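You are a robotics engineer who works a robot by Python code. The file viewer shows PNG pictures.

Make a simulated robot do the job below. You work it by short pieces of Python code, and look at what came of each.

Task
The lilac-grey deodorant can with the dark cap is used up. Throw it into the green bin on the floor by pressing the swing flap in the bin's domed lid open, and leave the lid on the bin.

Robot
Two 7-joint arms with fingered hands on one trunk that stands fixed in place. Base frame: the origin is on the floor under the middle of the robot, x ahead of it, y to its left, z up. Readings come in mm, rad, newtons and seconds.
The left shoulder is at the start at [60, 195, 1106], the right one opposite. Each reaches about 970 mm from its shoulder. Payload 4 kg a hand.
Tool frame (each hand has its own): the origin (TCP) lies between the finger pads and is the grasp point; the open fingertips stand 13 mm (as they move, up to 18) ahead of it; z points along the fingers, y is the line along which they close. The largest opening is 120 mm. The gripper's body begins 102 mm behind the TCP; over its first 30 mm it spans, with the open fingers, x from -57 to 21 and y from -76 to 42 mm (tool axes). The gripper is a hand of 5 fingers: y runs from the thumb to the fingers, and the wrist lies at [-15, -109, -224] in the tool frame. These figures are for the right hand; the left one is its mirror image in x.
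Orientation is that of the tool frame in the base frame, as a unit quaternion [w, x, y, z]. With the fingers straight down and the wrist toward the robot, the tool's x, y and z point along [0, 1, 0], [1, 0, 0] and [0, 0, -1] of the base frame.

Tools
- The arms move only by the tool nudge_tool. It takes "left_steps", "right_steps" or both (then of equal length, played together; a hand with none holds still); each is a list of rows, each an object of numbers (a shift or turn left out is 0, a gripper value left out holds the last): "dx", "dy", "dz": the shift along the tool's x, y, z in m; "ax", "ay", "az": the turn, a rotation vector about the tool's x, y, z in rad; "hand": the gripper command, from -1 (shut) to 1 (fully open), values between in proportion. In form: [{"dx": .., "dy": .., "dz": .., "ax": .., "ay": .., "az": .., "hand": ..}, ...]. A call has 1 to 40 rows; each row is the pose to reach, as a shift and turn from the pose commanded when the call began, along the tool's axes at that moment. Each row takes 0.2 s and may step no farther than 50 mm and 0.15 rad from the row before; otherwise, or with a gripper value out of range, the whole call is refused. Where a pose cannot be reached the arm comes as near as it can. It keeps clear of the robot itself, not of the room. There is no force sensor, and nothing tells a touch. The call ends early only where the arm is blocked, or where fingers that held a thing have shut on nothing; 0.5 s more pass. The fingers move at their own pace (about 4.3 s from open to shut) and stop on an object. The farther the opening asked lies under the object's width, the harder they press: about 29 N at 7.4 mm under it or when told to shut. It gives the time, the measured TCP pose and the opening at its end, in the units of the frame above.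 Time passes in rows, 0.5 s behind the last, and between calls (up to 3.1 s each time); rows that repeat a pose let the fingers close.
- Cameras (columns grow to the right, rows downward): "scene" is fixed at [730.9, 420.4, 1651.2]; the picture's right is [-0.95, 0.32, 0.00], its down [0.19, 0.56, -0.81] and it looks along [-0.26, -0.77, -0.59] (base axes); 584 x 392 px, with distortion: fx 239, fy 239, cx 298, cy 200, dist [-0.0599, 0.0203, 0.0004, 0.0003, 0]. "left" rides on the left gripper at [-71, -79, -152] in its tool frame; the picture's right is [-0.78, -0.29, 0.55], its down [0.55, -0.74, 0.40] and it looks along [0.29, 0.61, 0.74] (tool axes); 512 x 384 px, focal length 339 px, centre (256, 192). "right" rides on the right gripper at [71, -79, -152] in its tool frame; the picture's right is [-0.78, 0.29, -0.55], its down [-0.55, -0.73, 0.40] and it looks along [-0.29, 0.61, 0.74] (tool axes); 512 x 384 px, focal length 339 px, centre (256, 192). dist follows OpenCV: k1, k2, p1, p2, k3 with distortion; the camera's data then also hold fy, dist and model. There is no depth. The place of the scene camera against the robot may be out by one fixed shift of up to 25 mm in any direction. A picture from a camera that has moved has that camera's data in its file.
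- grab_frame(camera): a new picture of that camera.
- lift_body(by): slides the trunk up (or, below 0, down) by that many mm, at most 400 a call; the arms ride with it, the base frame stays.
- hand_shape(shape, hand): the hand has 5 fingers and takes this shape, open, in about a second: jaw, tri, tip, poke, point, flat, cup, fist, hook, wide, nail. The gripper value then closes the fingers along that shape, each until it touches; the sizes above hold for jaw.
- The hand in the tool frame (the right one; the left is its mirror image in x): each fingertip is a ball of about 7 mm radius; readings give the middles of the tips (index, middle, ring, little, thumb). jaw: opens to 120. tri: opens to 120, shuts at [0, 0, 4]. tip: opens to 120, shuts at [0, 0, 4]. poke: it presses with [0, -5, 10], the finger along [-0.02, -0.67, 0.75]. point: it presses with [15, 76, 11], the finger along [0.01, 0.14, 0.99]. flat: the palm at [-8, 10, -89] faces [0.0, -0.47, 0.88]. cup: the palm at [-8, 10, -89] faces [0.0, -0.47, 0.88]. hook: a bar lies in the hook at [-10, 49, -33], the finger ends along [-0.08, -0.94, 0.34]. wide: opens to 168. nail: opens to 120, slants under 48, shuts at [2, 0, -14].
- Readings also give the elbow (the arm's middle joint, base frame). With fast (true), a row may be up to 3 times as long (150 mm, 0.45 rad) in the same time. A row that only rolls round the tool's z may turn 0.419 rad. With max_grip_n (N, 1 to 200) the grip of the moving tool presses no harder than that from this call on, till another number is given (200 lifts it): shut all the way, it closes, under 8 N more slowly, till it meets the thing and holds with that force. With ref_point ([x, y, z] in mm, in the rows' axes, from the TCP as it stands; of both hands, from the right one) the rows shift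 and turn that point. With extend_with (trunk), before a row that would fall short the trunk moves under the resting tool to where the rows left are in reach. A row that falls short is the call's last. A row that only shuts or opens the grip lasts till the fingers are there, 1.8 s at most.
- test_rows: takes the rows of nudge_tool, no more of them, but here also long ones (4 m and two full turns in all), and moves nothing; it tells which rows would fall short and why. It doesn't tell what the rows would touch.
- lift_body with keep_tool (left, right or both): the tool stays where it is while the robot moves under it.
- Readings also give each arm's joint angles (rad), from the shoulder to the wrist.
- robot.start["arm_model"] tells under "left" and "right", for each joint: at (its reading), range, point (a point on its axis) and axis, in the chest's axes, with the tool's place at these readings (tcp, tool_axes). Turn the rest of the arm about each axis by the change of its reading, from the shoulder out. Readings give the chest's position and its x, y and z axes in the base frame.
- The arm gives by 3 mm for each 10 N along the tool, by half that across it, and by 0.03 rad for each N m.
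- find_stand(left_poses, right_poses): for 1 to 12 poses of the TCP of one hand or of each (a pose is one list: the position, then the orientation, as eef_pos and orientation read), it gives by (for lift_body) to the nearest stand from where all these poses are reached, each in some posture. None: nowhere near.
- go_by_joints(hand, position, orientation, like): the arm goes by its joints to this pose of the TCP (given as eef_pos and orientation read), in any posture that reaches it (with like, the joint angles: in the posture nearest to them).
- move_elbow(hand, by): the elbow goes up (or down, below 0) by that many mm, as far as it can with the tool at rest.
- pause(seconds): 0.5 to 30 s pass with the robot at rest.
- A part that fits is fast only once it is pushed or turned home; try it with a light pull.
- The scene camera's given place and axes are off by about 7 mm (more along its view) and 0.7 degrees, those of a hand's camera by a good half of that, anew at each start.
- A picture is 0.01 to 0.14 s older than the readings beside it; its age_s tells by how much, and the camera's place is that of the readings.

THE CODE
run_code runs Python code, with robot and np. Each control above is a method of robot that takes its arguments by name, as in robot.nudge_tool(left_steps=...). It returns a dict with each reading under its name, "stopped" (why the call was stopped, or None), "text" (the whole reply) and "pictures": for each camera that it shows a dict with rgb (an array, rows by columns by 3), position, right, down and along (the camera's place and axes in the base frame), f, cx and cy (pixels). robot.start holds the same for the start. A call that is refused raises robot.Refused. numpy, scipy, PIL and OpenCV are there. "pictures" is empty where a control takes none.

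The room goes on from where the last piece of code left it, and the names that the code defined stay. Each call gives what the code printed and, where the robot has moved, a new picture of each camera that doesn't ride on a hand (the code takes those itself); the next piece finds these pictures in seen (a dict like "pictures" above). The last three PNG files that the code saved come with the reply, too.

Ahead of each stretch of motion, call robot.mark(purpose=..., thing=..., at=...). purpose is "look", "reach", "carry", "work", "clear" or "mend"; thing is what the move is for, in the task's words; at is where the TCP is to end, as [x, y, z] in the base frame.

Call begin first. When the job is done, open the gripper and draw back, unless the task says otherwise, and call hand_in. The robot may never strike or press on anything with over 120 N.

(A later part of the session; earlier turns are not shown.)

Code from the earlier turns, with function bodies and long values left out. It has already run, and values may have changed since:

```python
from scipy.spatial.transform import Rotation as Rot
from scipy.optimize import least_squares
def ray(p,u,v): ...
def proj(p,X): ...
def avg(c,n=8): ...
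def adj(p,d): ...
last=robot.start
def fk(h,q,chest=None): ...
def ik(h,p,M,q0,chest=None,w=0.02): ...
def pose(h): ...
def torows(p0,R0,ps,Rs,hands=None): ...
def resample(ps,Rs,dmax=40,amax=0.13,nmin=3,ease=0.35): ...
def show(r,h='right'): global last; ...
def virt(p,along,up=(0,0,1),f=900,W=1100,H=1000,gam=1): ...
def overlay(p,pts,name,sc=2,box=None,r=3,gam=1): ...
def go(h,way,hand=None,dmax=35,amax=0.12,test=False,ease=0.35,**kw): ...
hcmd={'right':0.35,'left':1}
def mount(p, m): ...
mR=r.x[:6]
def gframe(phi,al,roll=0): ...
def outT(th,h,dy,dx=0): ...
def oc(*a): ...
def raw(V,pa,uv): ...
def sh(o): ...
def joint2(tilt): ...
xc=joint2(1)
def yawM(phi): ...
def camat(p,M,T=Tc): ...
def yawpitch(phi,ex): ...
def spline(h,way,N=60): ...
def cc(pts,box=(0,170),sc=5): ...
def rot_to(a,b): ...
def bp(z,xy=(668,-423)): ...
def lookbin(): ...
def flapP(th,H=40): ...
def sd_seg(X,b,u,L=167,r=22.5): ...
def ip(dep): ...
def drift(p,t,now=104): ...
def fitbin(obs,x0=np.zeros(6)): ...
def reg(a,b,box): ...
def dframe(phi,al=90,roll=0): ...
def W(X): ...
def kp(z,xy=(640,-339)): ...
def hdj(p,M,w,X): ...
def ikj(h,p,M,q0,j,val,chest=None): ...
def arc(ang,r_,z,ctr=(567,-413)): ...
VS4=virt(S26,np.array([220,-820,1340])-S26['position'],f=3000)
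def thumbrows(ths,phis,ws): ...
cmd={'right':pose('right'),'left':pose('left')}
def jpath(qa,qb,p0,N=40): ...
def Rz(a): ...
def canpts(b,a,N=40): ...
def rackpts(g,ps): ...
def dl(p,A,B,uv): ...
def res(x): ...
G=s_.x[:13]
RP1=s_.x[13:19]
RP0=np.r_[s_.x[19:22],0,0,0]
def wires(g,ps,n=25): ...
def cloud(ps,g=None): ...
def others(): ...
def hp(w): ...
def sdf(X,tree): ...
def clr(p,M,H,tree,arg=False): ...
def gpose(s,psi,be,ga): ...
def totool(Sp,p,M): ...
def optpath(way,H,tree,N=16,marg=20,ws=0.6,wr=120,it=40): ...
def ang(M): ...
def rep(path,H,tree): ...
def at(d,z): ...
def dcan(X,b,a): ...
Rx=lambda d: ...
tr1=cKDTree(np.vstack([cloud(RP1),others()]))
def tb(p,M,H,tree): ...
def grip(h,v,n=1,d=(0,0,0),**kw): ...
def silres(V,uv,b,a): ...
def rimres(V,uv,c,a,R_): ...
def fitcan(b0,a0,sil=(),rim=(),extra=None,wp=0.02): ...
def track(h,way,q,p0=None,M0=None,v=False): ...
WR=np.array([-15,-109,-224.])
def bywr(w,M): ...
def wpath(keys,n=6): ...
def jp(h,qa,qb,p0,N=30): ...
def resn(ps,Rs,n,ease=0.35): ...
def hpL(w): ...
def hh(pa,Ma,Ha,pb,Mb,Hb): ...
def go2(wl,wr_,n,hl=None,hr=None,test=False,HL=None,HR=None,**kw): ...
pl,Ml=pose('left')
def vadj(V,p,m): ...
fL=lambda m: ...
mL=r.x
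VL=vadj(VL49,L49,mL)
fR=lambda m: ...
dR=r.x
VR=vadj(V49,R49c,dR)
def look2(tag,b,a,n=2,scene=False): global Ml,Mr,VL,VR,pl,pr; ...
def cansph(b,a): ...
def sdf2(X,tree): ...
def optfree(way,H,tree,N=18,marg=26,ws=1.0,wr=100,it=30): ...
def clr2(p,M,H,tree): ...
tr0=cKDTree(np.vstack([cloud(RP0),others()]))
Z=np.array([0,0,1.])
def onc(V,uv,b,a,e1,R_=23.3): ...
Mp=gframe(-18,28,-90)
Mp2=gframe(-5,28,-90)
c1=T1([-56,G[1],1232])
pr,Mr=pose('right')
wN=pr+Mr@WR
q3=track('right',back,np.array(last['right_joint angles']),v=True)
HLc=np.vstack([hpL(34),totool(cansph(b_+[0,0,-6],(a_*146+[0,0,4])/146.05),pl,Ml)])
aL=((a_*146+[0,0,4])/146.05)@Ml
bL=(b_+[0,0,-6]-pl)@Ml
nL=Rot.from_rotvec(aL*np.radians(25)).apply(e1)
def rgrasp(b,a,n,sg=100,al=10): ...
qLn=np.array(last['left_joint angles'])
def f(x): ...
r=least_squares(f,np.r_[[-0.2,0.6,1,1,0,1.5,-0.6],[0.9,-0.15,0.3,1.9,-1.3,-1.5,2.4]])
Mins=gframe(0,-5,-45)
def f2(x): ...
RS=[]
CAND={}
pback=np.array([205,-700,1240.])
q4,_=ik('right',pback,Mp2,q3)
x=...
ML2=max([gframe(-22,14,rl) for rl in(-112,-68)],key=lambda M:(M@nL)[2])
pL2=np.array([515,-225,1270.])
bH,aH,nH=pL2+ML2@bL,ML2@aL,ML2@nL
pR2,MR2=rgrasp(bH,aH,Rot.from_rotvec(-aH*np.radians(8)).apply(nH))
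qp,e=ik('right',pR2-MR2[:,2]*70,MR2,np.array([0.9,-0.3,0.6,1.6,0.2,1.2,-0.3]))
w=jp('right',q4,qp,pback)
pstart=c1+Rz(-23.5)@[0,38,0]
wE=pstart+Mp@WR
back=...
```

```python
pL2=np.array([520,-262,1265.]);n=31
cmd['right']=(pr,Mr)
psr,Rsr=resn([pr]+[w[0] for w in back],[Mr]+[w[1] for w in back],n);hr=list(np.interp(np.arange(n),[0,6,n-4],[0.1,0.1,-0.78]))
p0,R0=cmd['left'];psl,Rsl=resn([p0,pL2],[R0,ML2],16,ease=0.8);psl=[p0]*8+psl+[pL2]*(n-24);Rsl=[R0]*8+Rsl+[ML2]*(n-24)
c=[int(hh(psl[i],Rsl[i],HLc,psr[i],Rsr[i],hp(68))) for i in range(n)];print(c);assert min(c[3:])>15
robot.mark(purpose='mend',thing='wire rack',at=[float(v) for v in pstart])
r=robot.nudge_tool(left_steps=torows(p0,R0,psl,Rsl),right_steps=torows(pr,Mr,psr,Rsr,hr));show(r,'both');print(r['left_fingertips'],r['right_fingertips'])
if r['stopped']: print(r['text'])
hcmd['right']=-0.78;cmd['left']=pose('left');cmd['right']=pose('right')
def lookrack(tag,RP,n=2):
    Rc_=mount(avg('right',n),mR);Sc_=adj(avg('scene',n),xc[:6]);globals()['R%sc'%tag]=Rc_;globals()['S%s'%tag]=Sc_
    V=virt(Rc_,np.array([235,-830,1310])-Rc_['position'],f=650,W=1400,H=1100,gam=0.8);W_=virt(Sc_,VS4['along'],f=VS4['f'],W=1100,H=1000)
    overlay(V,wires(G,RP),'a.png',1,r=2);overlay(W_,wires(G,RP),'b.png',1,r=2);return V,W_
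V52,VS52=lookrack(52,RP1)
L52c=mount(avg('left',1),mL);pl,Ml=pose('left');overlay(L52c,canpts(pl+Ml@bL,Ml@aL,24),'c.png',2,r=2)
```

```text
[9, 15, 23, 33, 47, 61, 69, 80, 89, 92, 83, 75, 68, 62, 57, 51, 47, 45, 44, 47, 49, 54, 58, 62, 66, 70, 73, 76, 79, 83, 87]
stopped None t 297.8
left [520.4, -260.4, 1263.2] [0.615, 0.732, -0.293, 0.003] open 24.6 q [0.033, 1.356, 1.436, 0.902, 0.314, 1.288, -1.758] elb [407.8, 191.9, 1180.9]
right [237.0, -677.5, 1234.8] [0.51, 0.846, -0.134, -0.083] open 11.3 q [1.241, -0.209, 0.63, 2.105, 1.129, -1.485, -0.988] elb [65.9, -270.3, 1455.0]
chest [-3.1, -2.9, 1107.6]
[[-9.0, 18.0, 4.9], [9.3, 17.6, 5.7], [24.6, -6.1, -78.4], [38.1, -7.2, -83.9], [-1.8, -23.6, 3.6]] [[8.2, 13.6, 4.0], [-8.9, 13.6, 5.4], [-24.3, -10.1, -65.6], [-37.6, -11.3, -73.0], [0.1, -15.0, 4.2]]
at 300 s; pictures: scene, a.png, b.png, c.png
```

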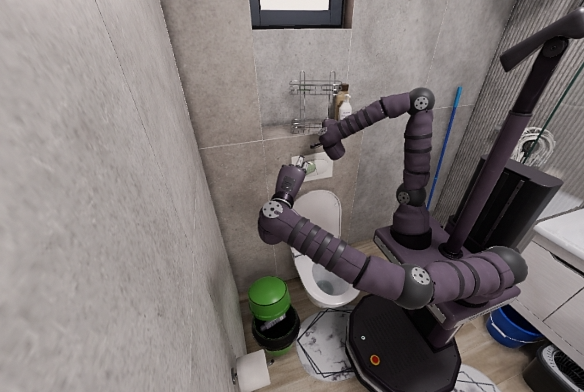

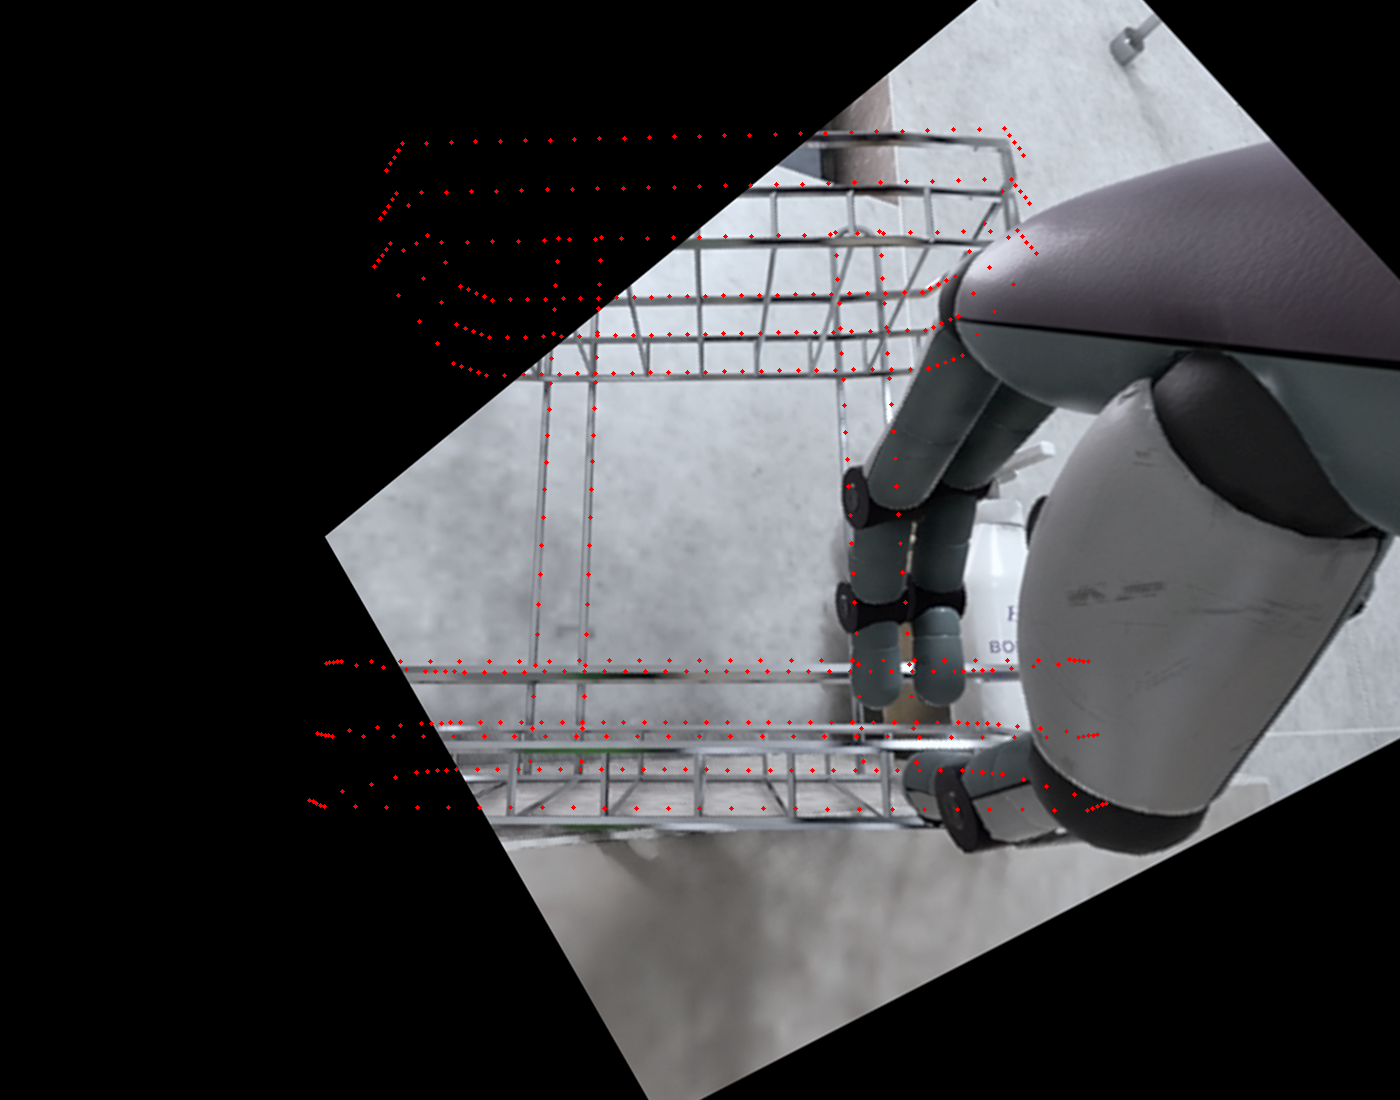

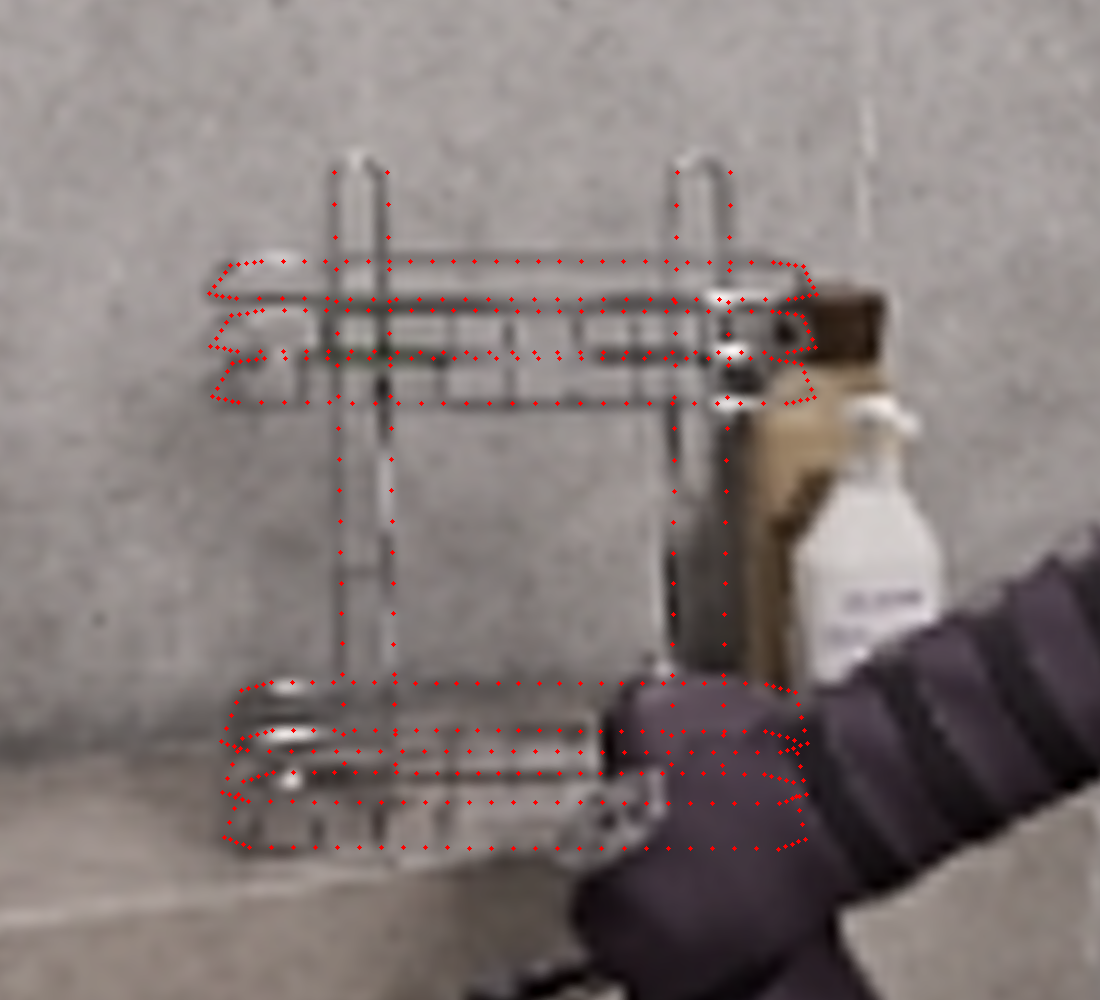

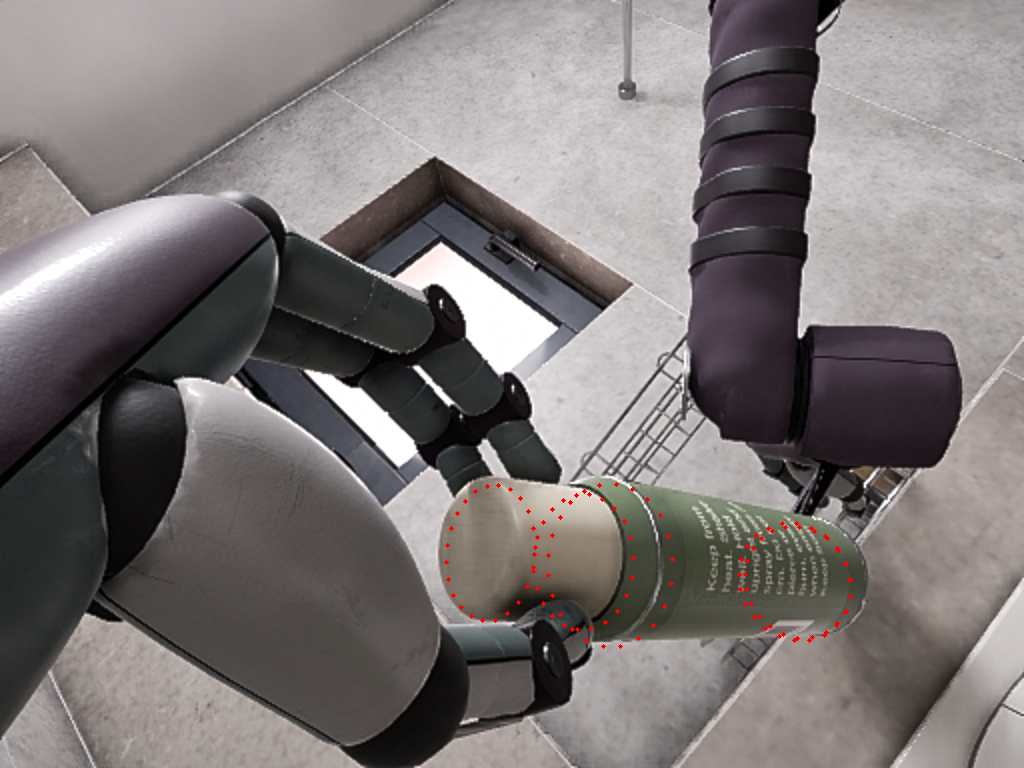

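```python
robot.mark(purpose='mend',thing='wire rack',at=[194.,-784.,1235.])
p0,R0=cmd['right'];ps,Rs=resample([p0,[227,-700,1235],[206,-754,1235]],[R0,Mp,gframe(-10,29,-90)],7,0.05,ease=0.2)
r=robot.nudge_tool(right_steps=torows(p0,R0,ps,Rs,[-0.96]*len(ps)));show(r);hcmd['right']=-0.96;cmd['right']=(ps[-1],Rs[-1])
RPg=RP1+0.62*(RP0-RP1)
V53,VS53=lookrack(53,RPg)
```

```text
stopped None t 304.2
right [204.7, -753.7, 1233.6] [0.506, 0.858, -0.079, -0.043] open 2.4 q [1.309, -0.227, 0.438, 2.077, 0.927, -1.145, -0.846] elb [64.6, -267.1, 1451.9]
chest [-3.2, -2.9, 1107.6]
at 305 s; pictures: scene, a.png, b.png
```

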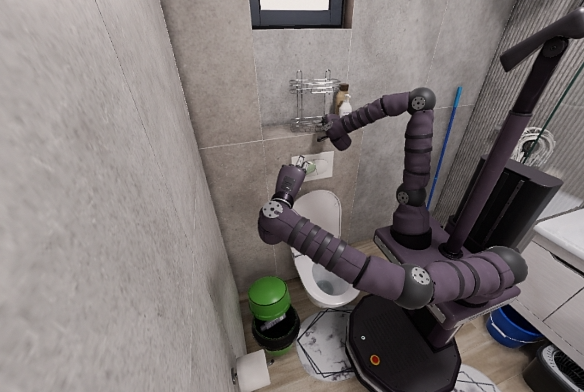

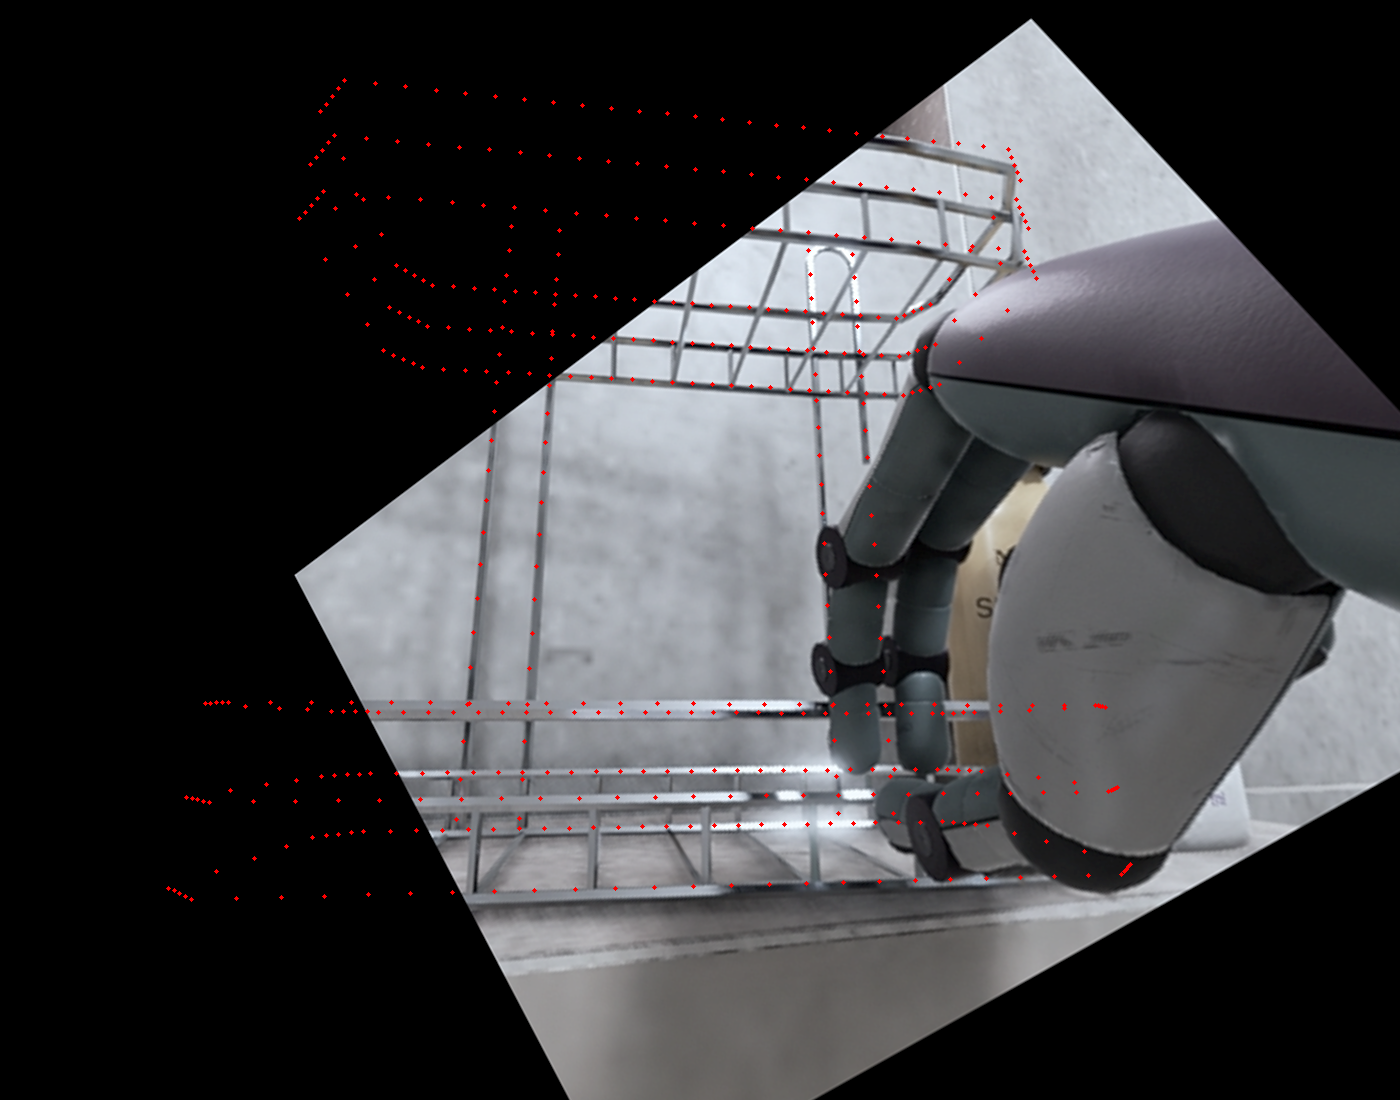

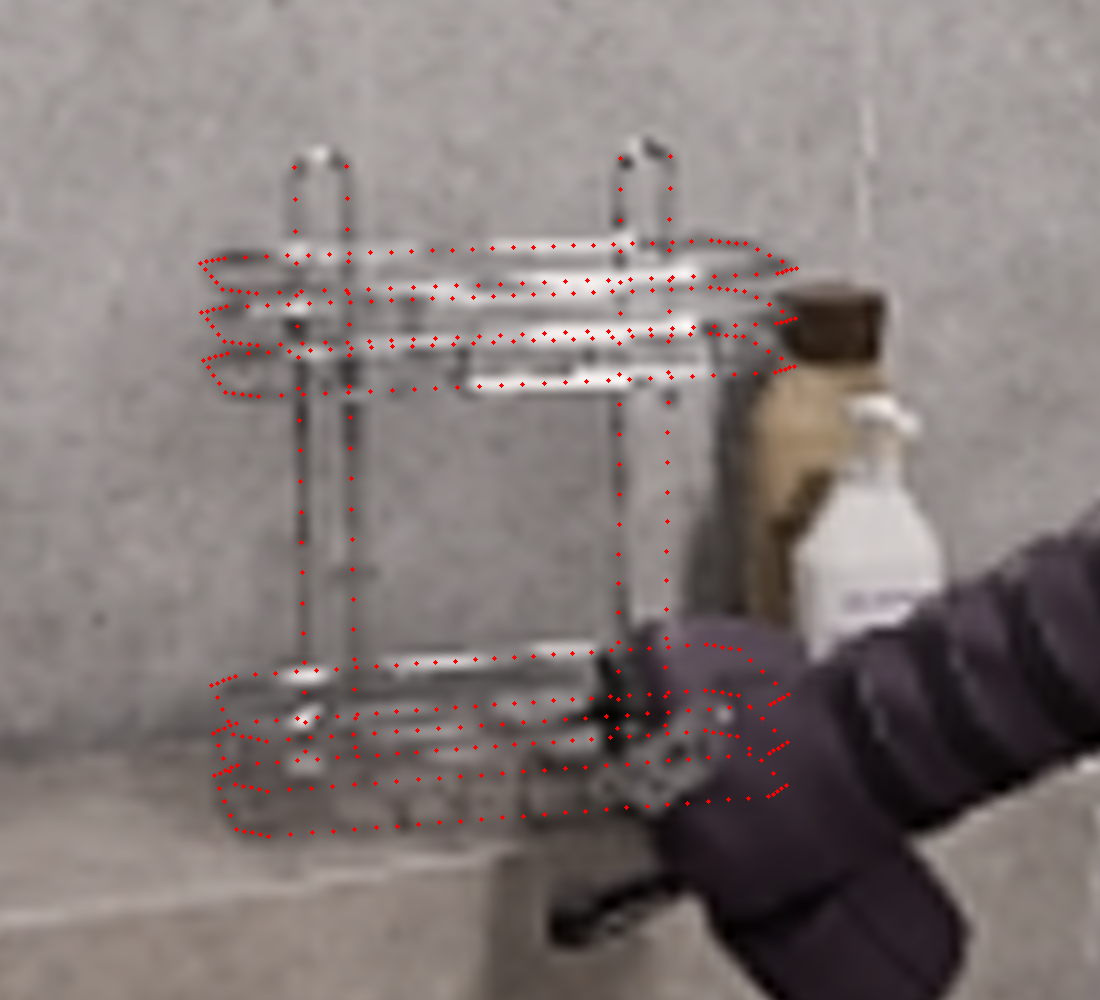

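```python
go('right',[((195,-785,1237),gframe(-4,30,-90))],dmax=7,ease=0.3)
robot.mark(purpose='mend',thing='green deodorant can',at=[490.,-300.,1255.])
cmd['right']=pose('right');pl,Ml=pose('left')
bH,aH,nH=pl+Ml@bL,Ml@aL,Ml@nL;pR2,MR2=rgrasp(bH,aH,Rot.from_rotvec(-aH*np.radians(8)).apply(nH))
pback=np.array([212,-715,1250.]);Mb=gframe(-2,31,-90);q4,_=ik('right',pback,Mb,np.array(last['right_joint angles']))
ppre2=pR2-MR2[:,2]*70
qp,e=ikj('right',ppre2,MR2,np.array([0.9,-0.3,0.6,1.6,0.2,1.2,-0.3]),2,0.7);print(qp,e)
w=jp('right',q4,qp,pback);w[-1]=(ppre2,MR2);w=[(pback,Mb)]+w
track('right',w+[(pR2,MR2)],np.array(last['right_joint angles']))
HLc=np.vstack([hpL(34),cansph(bL,aL)]);c=[int(hh(pl,Ml,HLc,p,M,hp(80))) for p,M in w];print(c,[int(clr(p,M,hp(30),tr0)) for p,M in w])
V54,VS54=lookrack(54,RP0,1)
```

```text
stopped None t 309.6
right [195.5, -784.1, 1235.7] [0.5, 0.865, -0.032, -0.017] open 2.5 q [1.333, -0.23, 0.346, 2.059, 0.773, -0.967, -0.737] elb [61.5, -268.4, 1452.2]
chest [-2.3, -3.8, 1108.0]
[ 0.537 -0.281  0.7    1.772 -0.567  1.083  0.905] 1.2747652115714986e-05
right 24 end [ 1.43 -0.69  1.11  1.82  0.23  0.85  0.32] maxstep 0.15 err 0.0 min|j6| 0.02 j5 there 0.55 wr [ 376. -272. 1467.] elb [  67.  -89. 1445.]
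[190, 183, 166, 151, 136, 124, 113, 105, 100, 97, 97, 100, 85, 71, 59, 49, 39, 31, 22, 16, 10, 4, 0, 0, 5, 12, 21, 31, 37, 42] [38, 43, 51, 61, 74, 89, 101, 116, 133, 152, 173, 191, 207, 223, 240, 256, 272, 288, 302, 315, 327, 338, 349, 359, 368, 377, 385, 393, 400, 407]
at 311 s; pictures: scene, a.png, b.png
```

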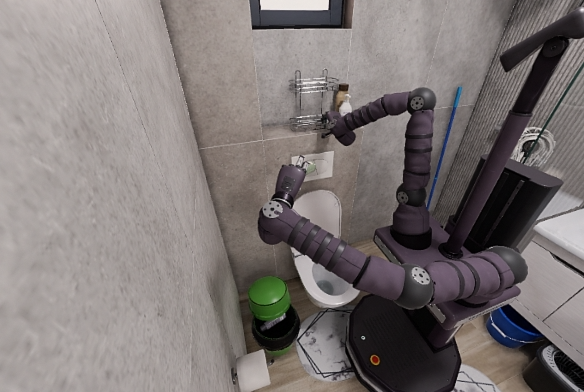

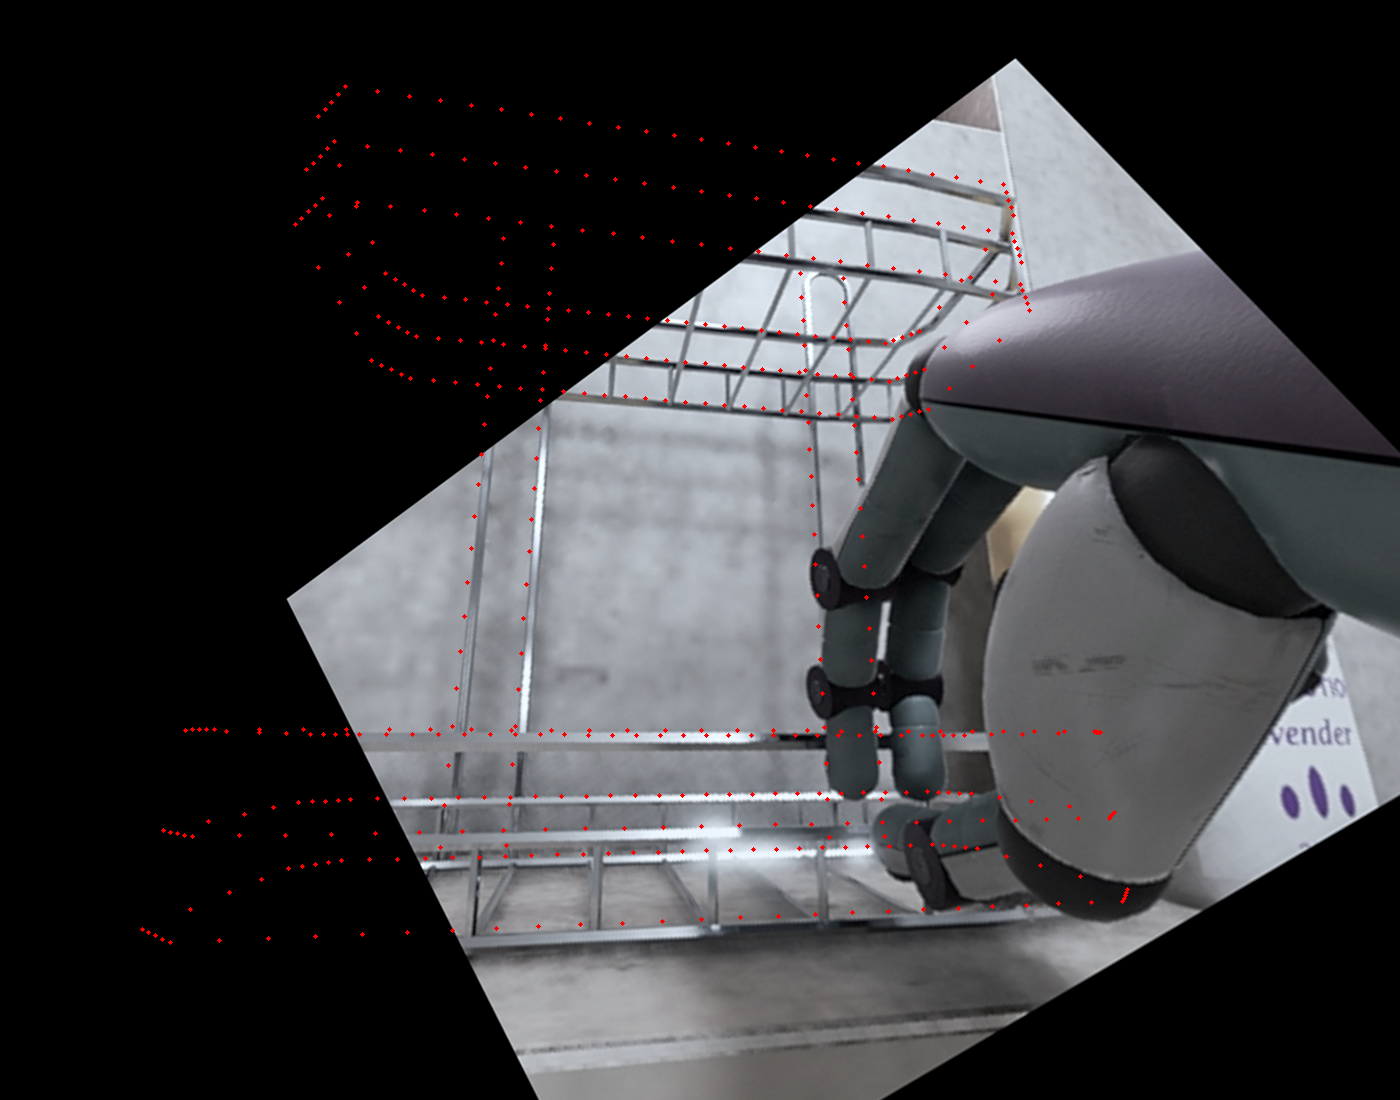

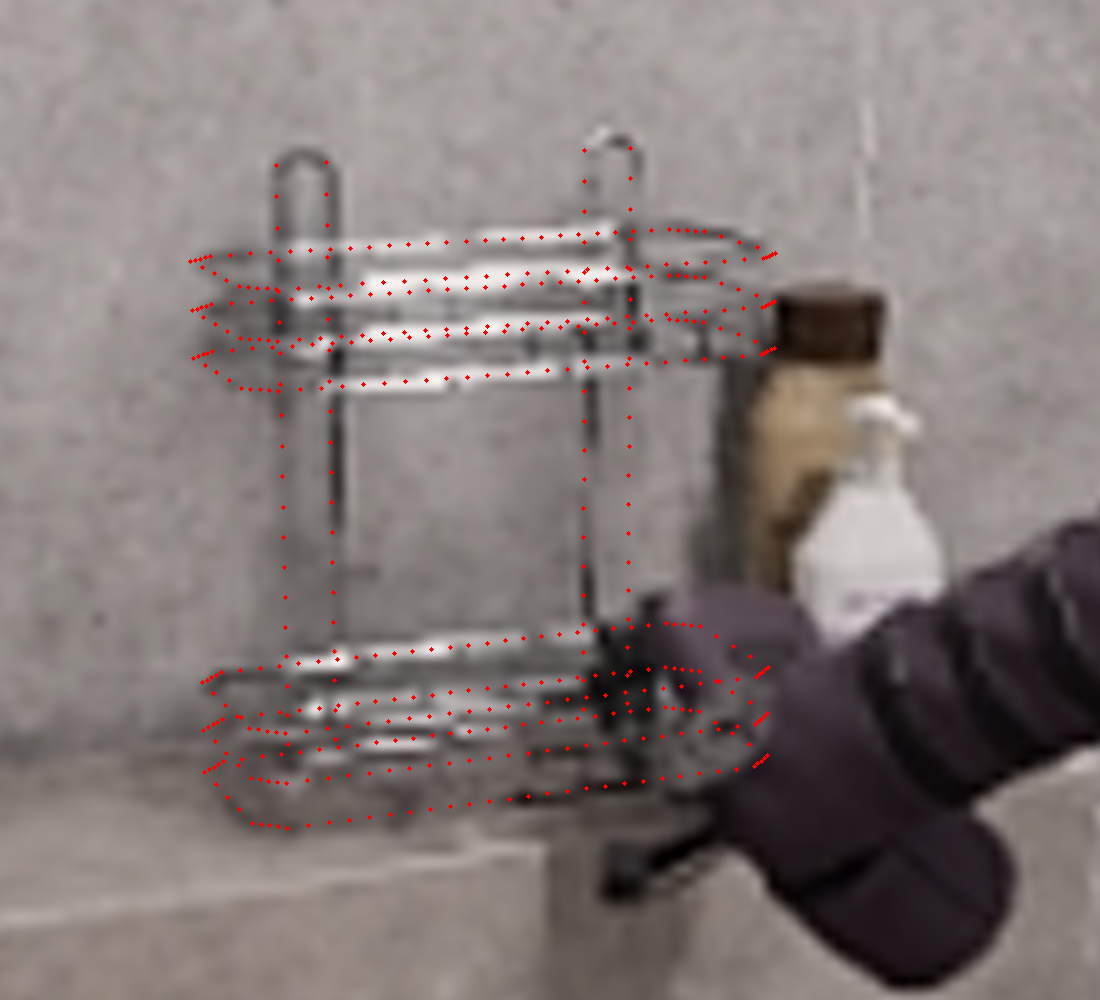

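```python
N_=len(w);w2=[(p+Z*62*np.sin(np.pi*(i/(N_-1))**1.6),M) for i,(p,M) in enumerate(w)]
c=[int(hh(pl,Ml,HLc,p,M,hp(76))) for p,M in w2];print(c);assert min(c)>28
track('right',w2+[(pR2,MR2)],np.array(last['right_joint angles']))
p0,R0=cmd['right'];ps,Rs=resample([p0]+[a[0] for a in w2],[R0]+[a[1] for a in w2],36,0.12,ease=0.6)
hs=list(np.interp(np.arange(len(ps)),[0,3,len(ps)-4],[-0.96,-0.96,0.15]))
r=robot.nudge_tool(right_steps=torows(p0,R0,ps,Rs,hs));show(r,'both');hcmd['right']=0.15;cmd['right']=pose('right')
if r['stopped']: print(r['text'])
look2(55,bH,aH,2)
```

```text
[190, 183, 167, 152, 140, 130, 123, 119, 119, 122, 128, 118, 106, 97, 92, 87, 82, 77, 71, 65, 59, 55, 49, 42, 38, 36, 36, 38, 39, 41]
right 24 end [ 1.52 -0.77  1.1   1.8   0.37  0.89  0.21] maxstep 0.15 err 0.0 min|j6| 0.01 j5 there 0.69 wr [ 376. -272. 1467.] elb [  83.  -66. 1436.]
stopped None t 320.9
left [520.4, -260.5, 1263.1] [0.615, 0.732, -0.293, 0.003] open 24.8 q [0.031, 1.356, 1.436, 0.902, 0.312, 1.286, -1.758] elb [407.8, 191.9, 1180.9]
right [483.8, -307.9, 1319.0] [-0.026, 0.89, 0.451, 0.07] open 69.7 q [1.529, -0.735, 1.056, 1.602, 0.335, 1.066, 0.225] elb [84.9, -79.7, 1442.3]
chest [-2.4, -2.8, 1108.4]
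at 321 s; pictures: scene, a.png, b.png
```

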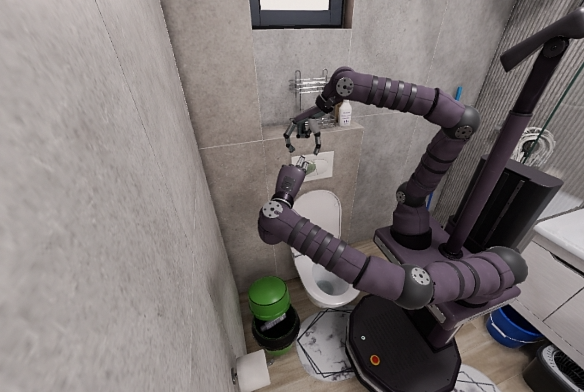

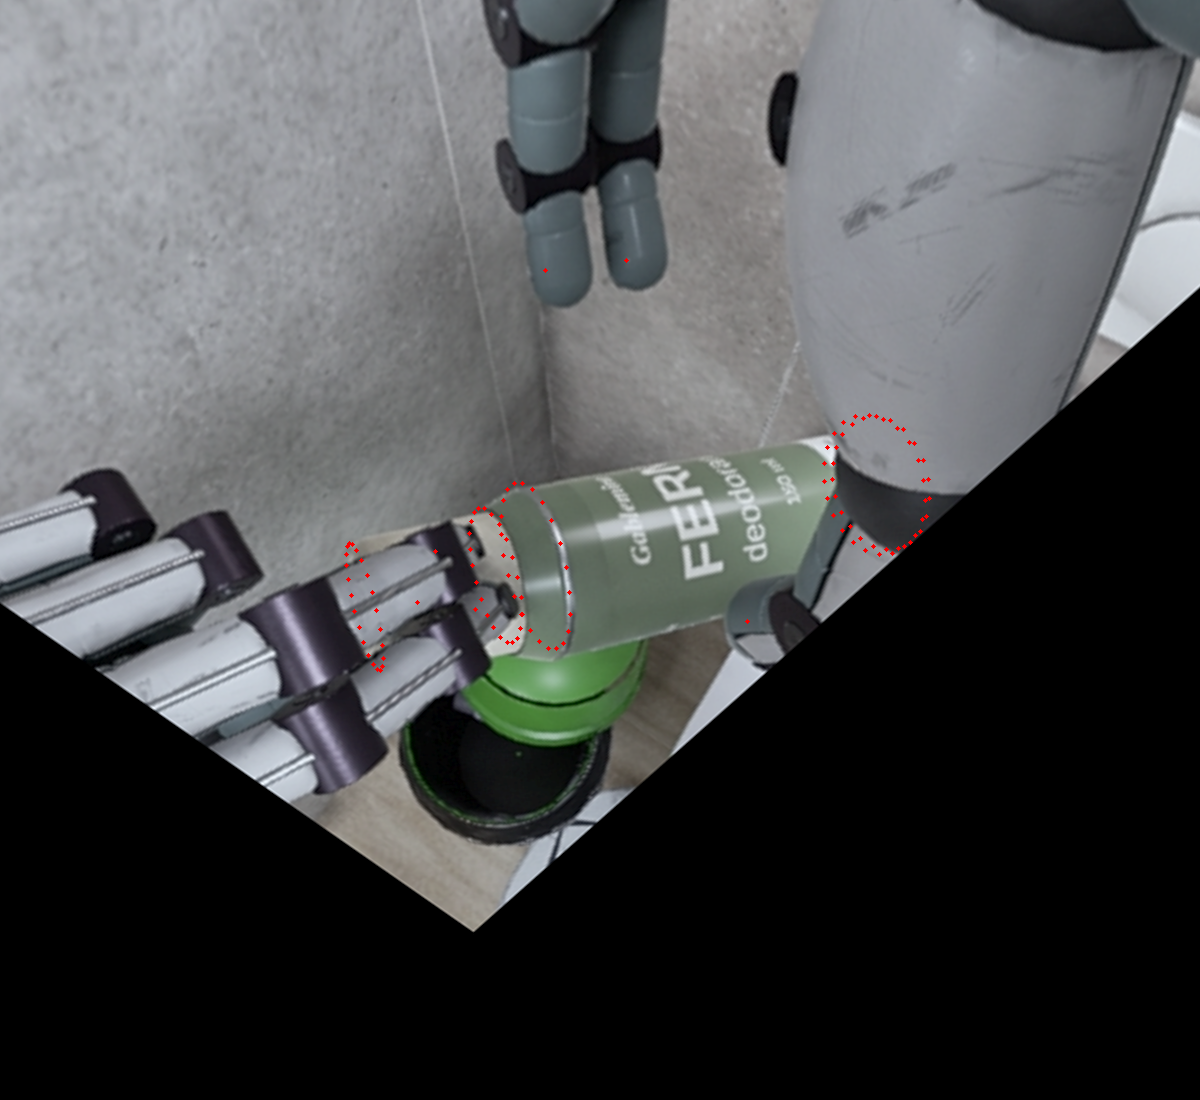

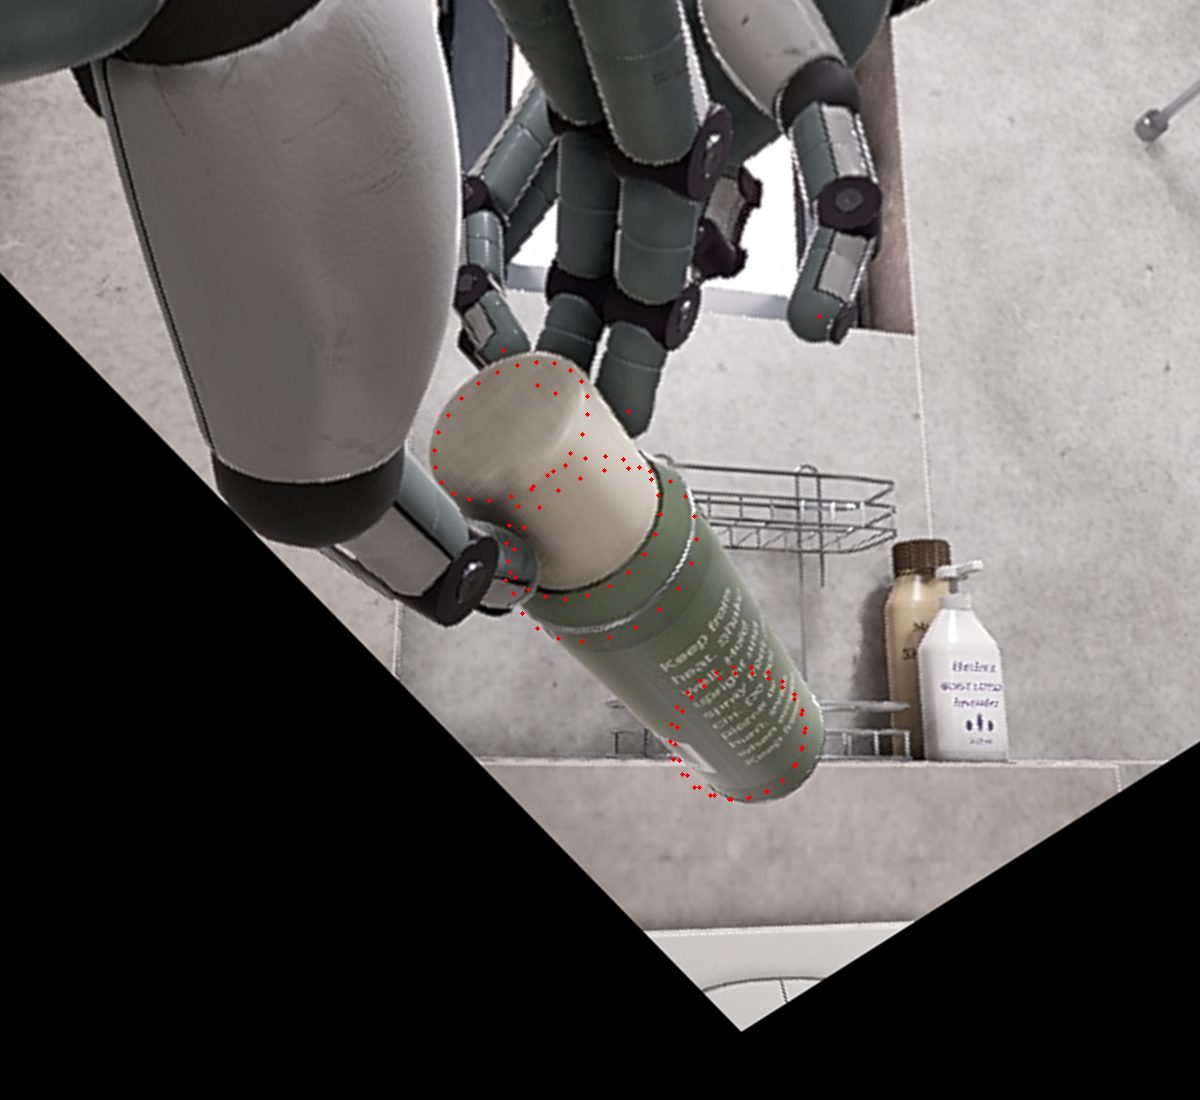

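```python
PROF0=np.array([(0,22.7),(119,22.7),(130,18.3),(131,17.3),(163,16.3),(167,13)])
def sil2(V,uv,b,a,kr,kl):
    o,d=ray(V,*uv);t0=(b+80*a-o)@d;X=o+np.arange(t0-100,t0+100,0.25)[:,None]*d
    s=(X-b)@a;r=np.linalg.norm(X-b-s[:,None]*a,axis=1);e=np.stack([np.maximum(-s,s-167*kl),r-kr*np.interp(s/kl,*PROF0.T)],1)
    return (np.linalg.norm(np.maximum(e,0),axis=1)+np.minimum(e.max(1),0)).min()
tRr=np.array([[9,41.5,4.7],[-9,41.5,4.7],[0,-42,3.7]])@Mr.T+pr
silL=[(432,440),(470,378),(535,352),(610,400),(450,490),(730,560),(790,655),(822,730),(800,780),(750,802),(600,672),(660,750)]
silR=[(570,479),(700,457),(800,440),(600,648),(700,623),(400,530)]
def F(x):
    b=bH+x[:3];a=Rot.from_rotvec(x[3:6]/100).apply(aH);kr,kl=1+x[6]/100,1+x[7]/100;sr=119+x[8]
    A=vadj(VR,R55c,np.r_[x[9:12],x[12:15]/200]);B=vadj(VL,L55c,np.r_[x[15:18],x[18:21]/200])
    r=[sil2(B,u,b,a,kr,kl) for u in silL]+[sil2(A,u,b,a,kr,kl) for u in silR]
    r+=[rimres(B,u,b+a*sr,a,22.9*kr) for u in[(580,630),(650,605),(693,530)]]+[rimres(A,u,b+a*sr,a,22.9*kr) for u in[(545,510),(567,590),(570,635)]]
    for V,X,uv,dd in[(A,tRr[0],(560,275),210),(A,tRr[1],(636,261),215),(A,tRr[2],(762,618),175),(B,tRr[2],(817,314),200),(B,tRr[0],(507,346),250)]: r+=list((proj(V,X)[0]-uv)*dd/900*0.7)
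    return np.r_[r,0.01*x[:9],0.2*x[9:]]
rr=least_squares(F,np.zeros(21),jac=lambda x:np.stack([(F(x+e*.3)-F(x-e*.3))/.6 for e in np.eye(21)],1),max_nfev=12);x=rr.x;print(x.round(1),rr.fun.round(1))
b_=bH+x[:3];a_=Rot.from_rotvec(x[3:6]/100).apply(aH);KR,KL=1+x[6]/100,1+x[7]/100;print(b_,a_,22.7*KR,167*KL)
mR2=mR+dR+np.r_[x[9:12],x[12:15]/200];mL2=mL+np.r_[x[15:18],x[18:21]/200];print(mR,mR2,mL2)
A=vadj(VR,R55c,np.r_[x[9:12],x[12:15]/200])
print([onc(A,u,b_,a_,-Mr[:,2]) for u in[(704,578),(793,505),(770,458),(680,500)]],'in tool',(b_-pr)@Mr,a_@Mr)
```

```text
[-2.2  5.6  0.6 -4.8 -8.3 -6.8  1.2 -0.8  2.1 -0.9 -1.5  0.7  0.7 -0.7  1.2 -0.   0.1  0.8 -0.5 -0.1 -1.5] [ 0.6 -0.5 -0.1  1.   0.4 -0.8  0.4  0.2  0.  -0.1 -2.2  1.3 -0.3 -0.   0.2 -0.1 -0.1  0.4  0.2  0.4 -0.8 -0.1 -0.5  0.5 -0.1  0.3  0.1 -0.3 -0.1
 -0.1  0.  -0.3 -0.   0.3 -0.   0.1  0.  -0.  -0.1 -0.1  0.  -0.   0.  -0.2 -0.3  0.1  0.1 -0.1  0.2 -0.   0.   0.2 -0.1 -0.  -0.3]
[ 435.405 -371.444 1214.195] [0.586 0.742 0.325] 22.97919716138381 165.68748712393258
[ 3.521 -1.952  6.766  0.001  0.004 -0.001] [ 3.944 -2.108  8.393  0.001  0.003  0.004] [ 2.282  0.457  5.714 -0.001  0.001 -0.003]
[(83, -45), (53, -10), (51, 31), (85, 8)] in tool [-94.482  -3.114  91.802] [ 0.983  0.038 -0.181]
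at 321 s; pictures: none, as the robot has not moved
```

```python
n_=-Mr[:,2]+a_*(a_@Mr[:,2]);n_/=np.linalg.norm(n_);pR2,MR2=rgrasp(b_,a_,n_,sg=96,al=10);pR2=pR2+MR2[:,2]*1.0+MR2[:,1]*1.5
print(pR2,hh(pl,Ml,hpL(34),pR2,MR2,hp(66)))
go('right',[(pR2,MR2)],hand=0.05,dmax=16)
dR=mR2-mR;mL=mL2
look2(56,b_,a_,1);print((b_+a_*96-pr)@Mr,a_@Mr)
```

```text
[ 492.481 -301.536 1248.843] 36.545289612836875
stopped None t 326.4
right [491.6, -302.5, 1249.0] [-0.03, 0.898, 0.434, 0.069] open 63.0 q [1.557, -0.794, 1.114, 1.784, 0.4, 0.902, 0.234] elb [89.8, -60.7, 1432.6]
chest [-2.4, -2.8, 1108.5]
[ 1.286 -1.392  3.858] [ 0.984 -0.    -0.179]
at 327 s; pictures: scene, a.png, b.png
```

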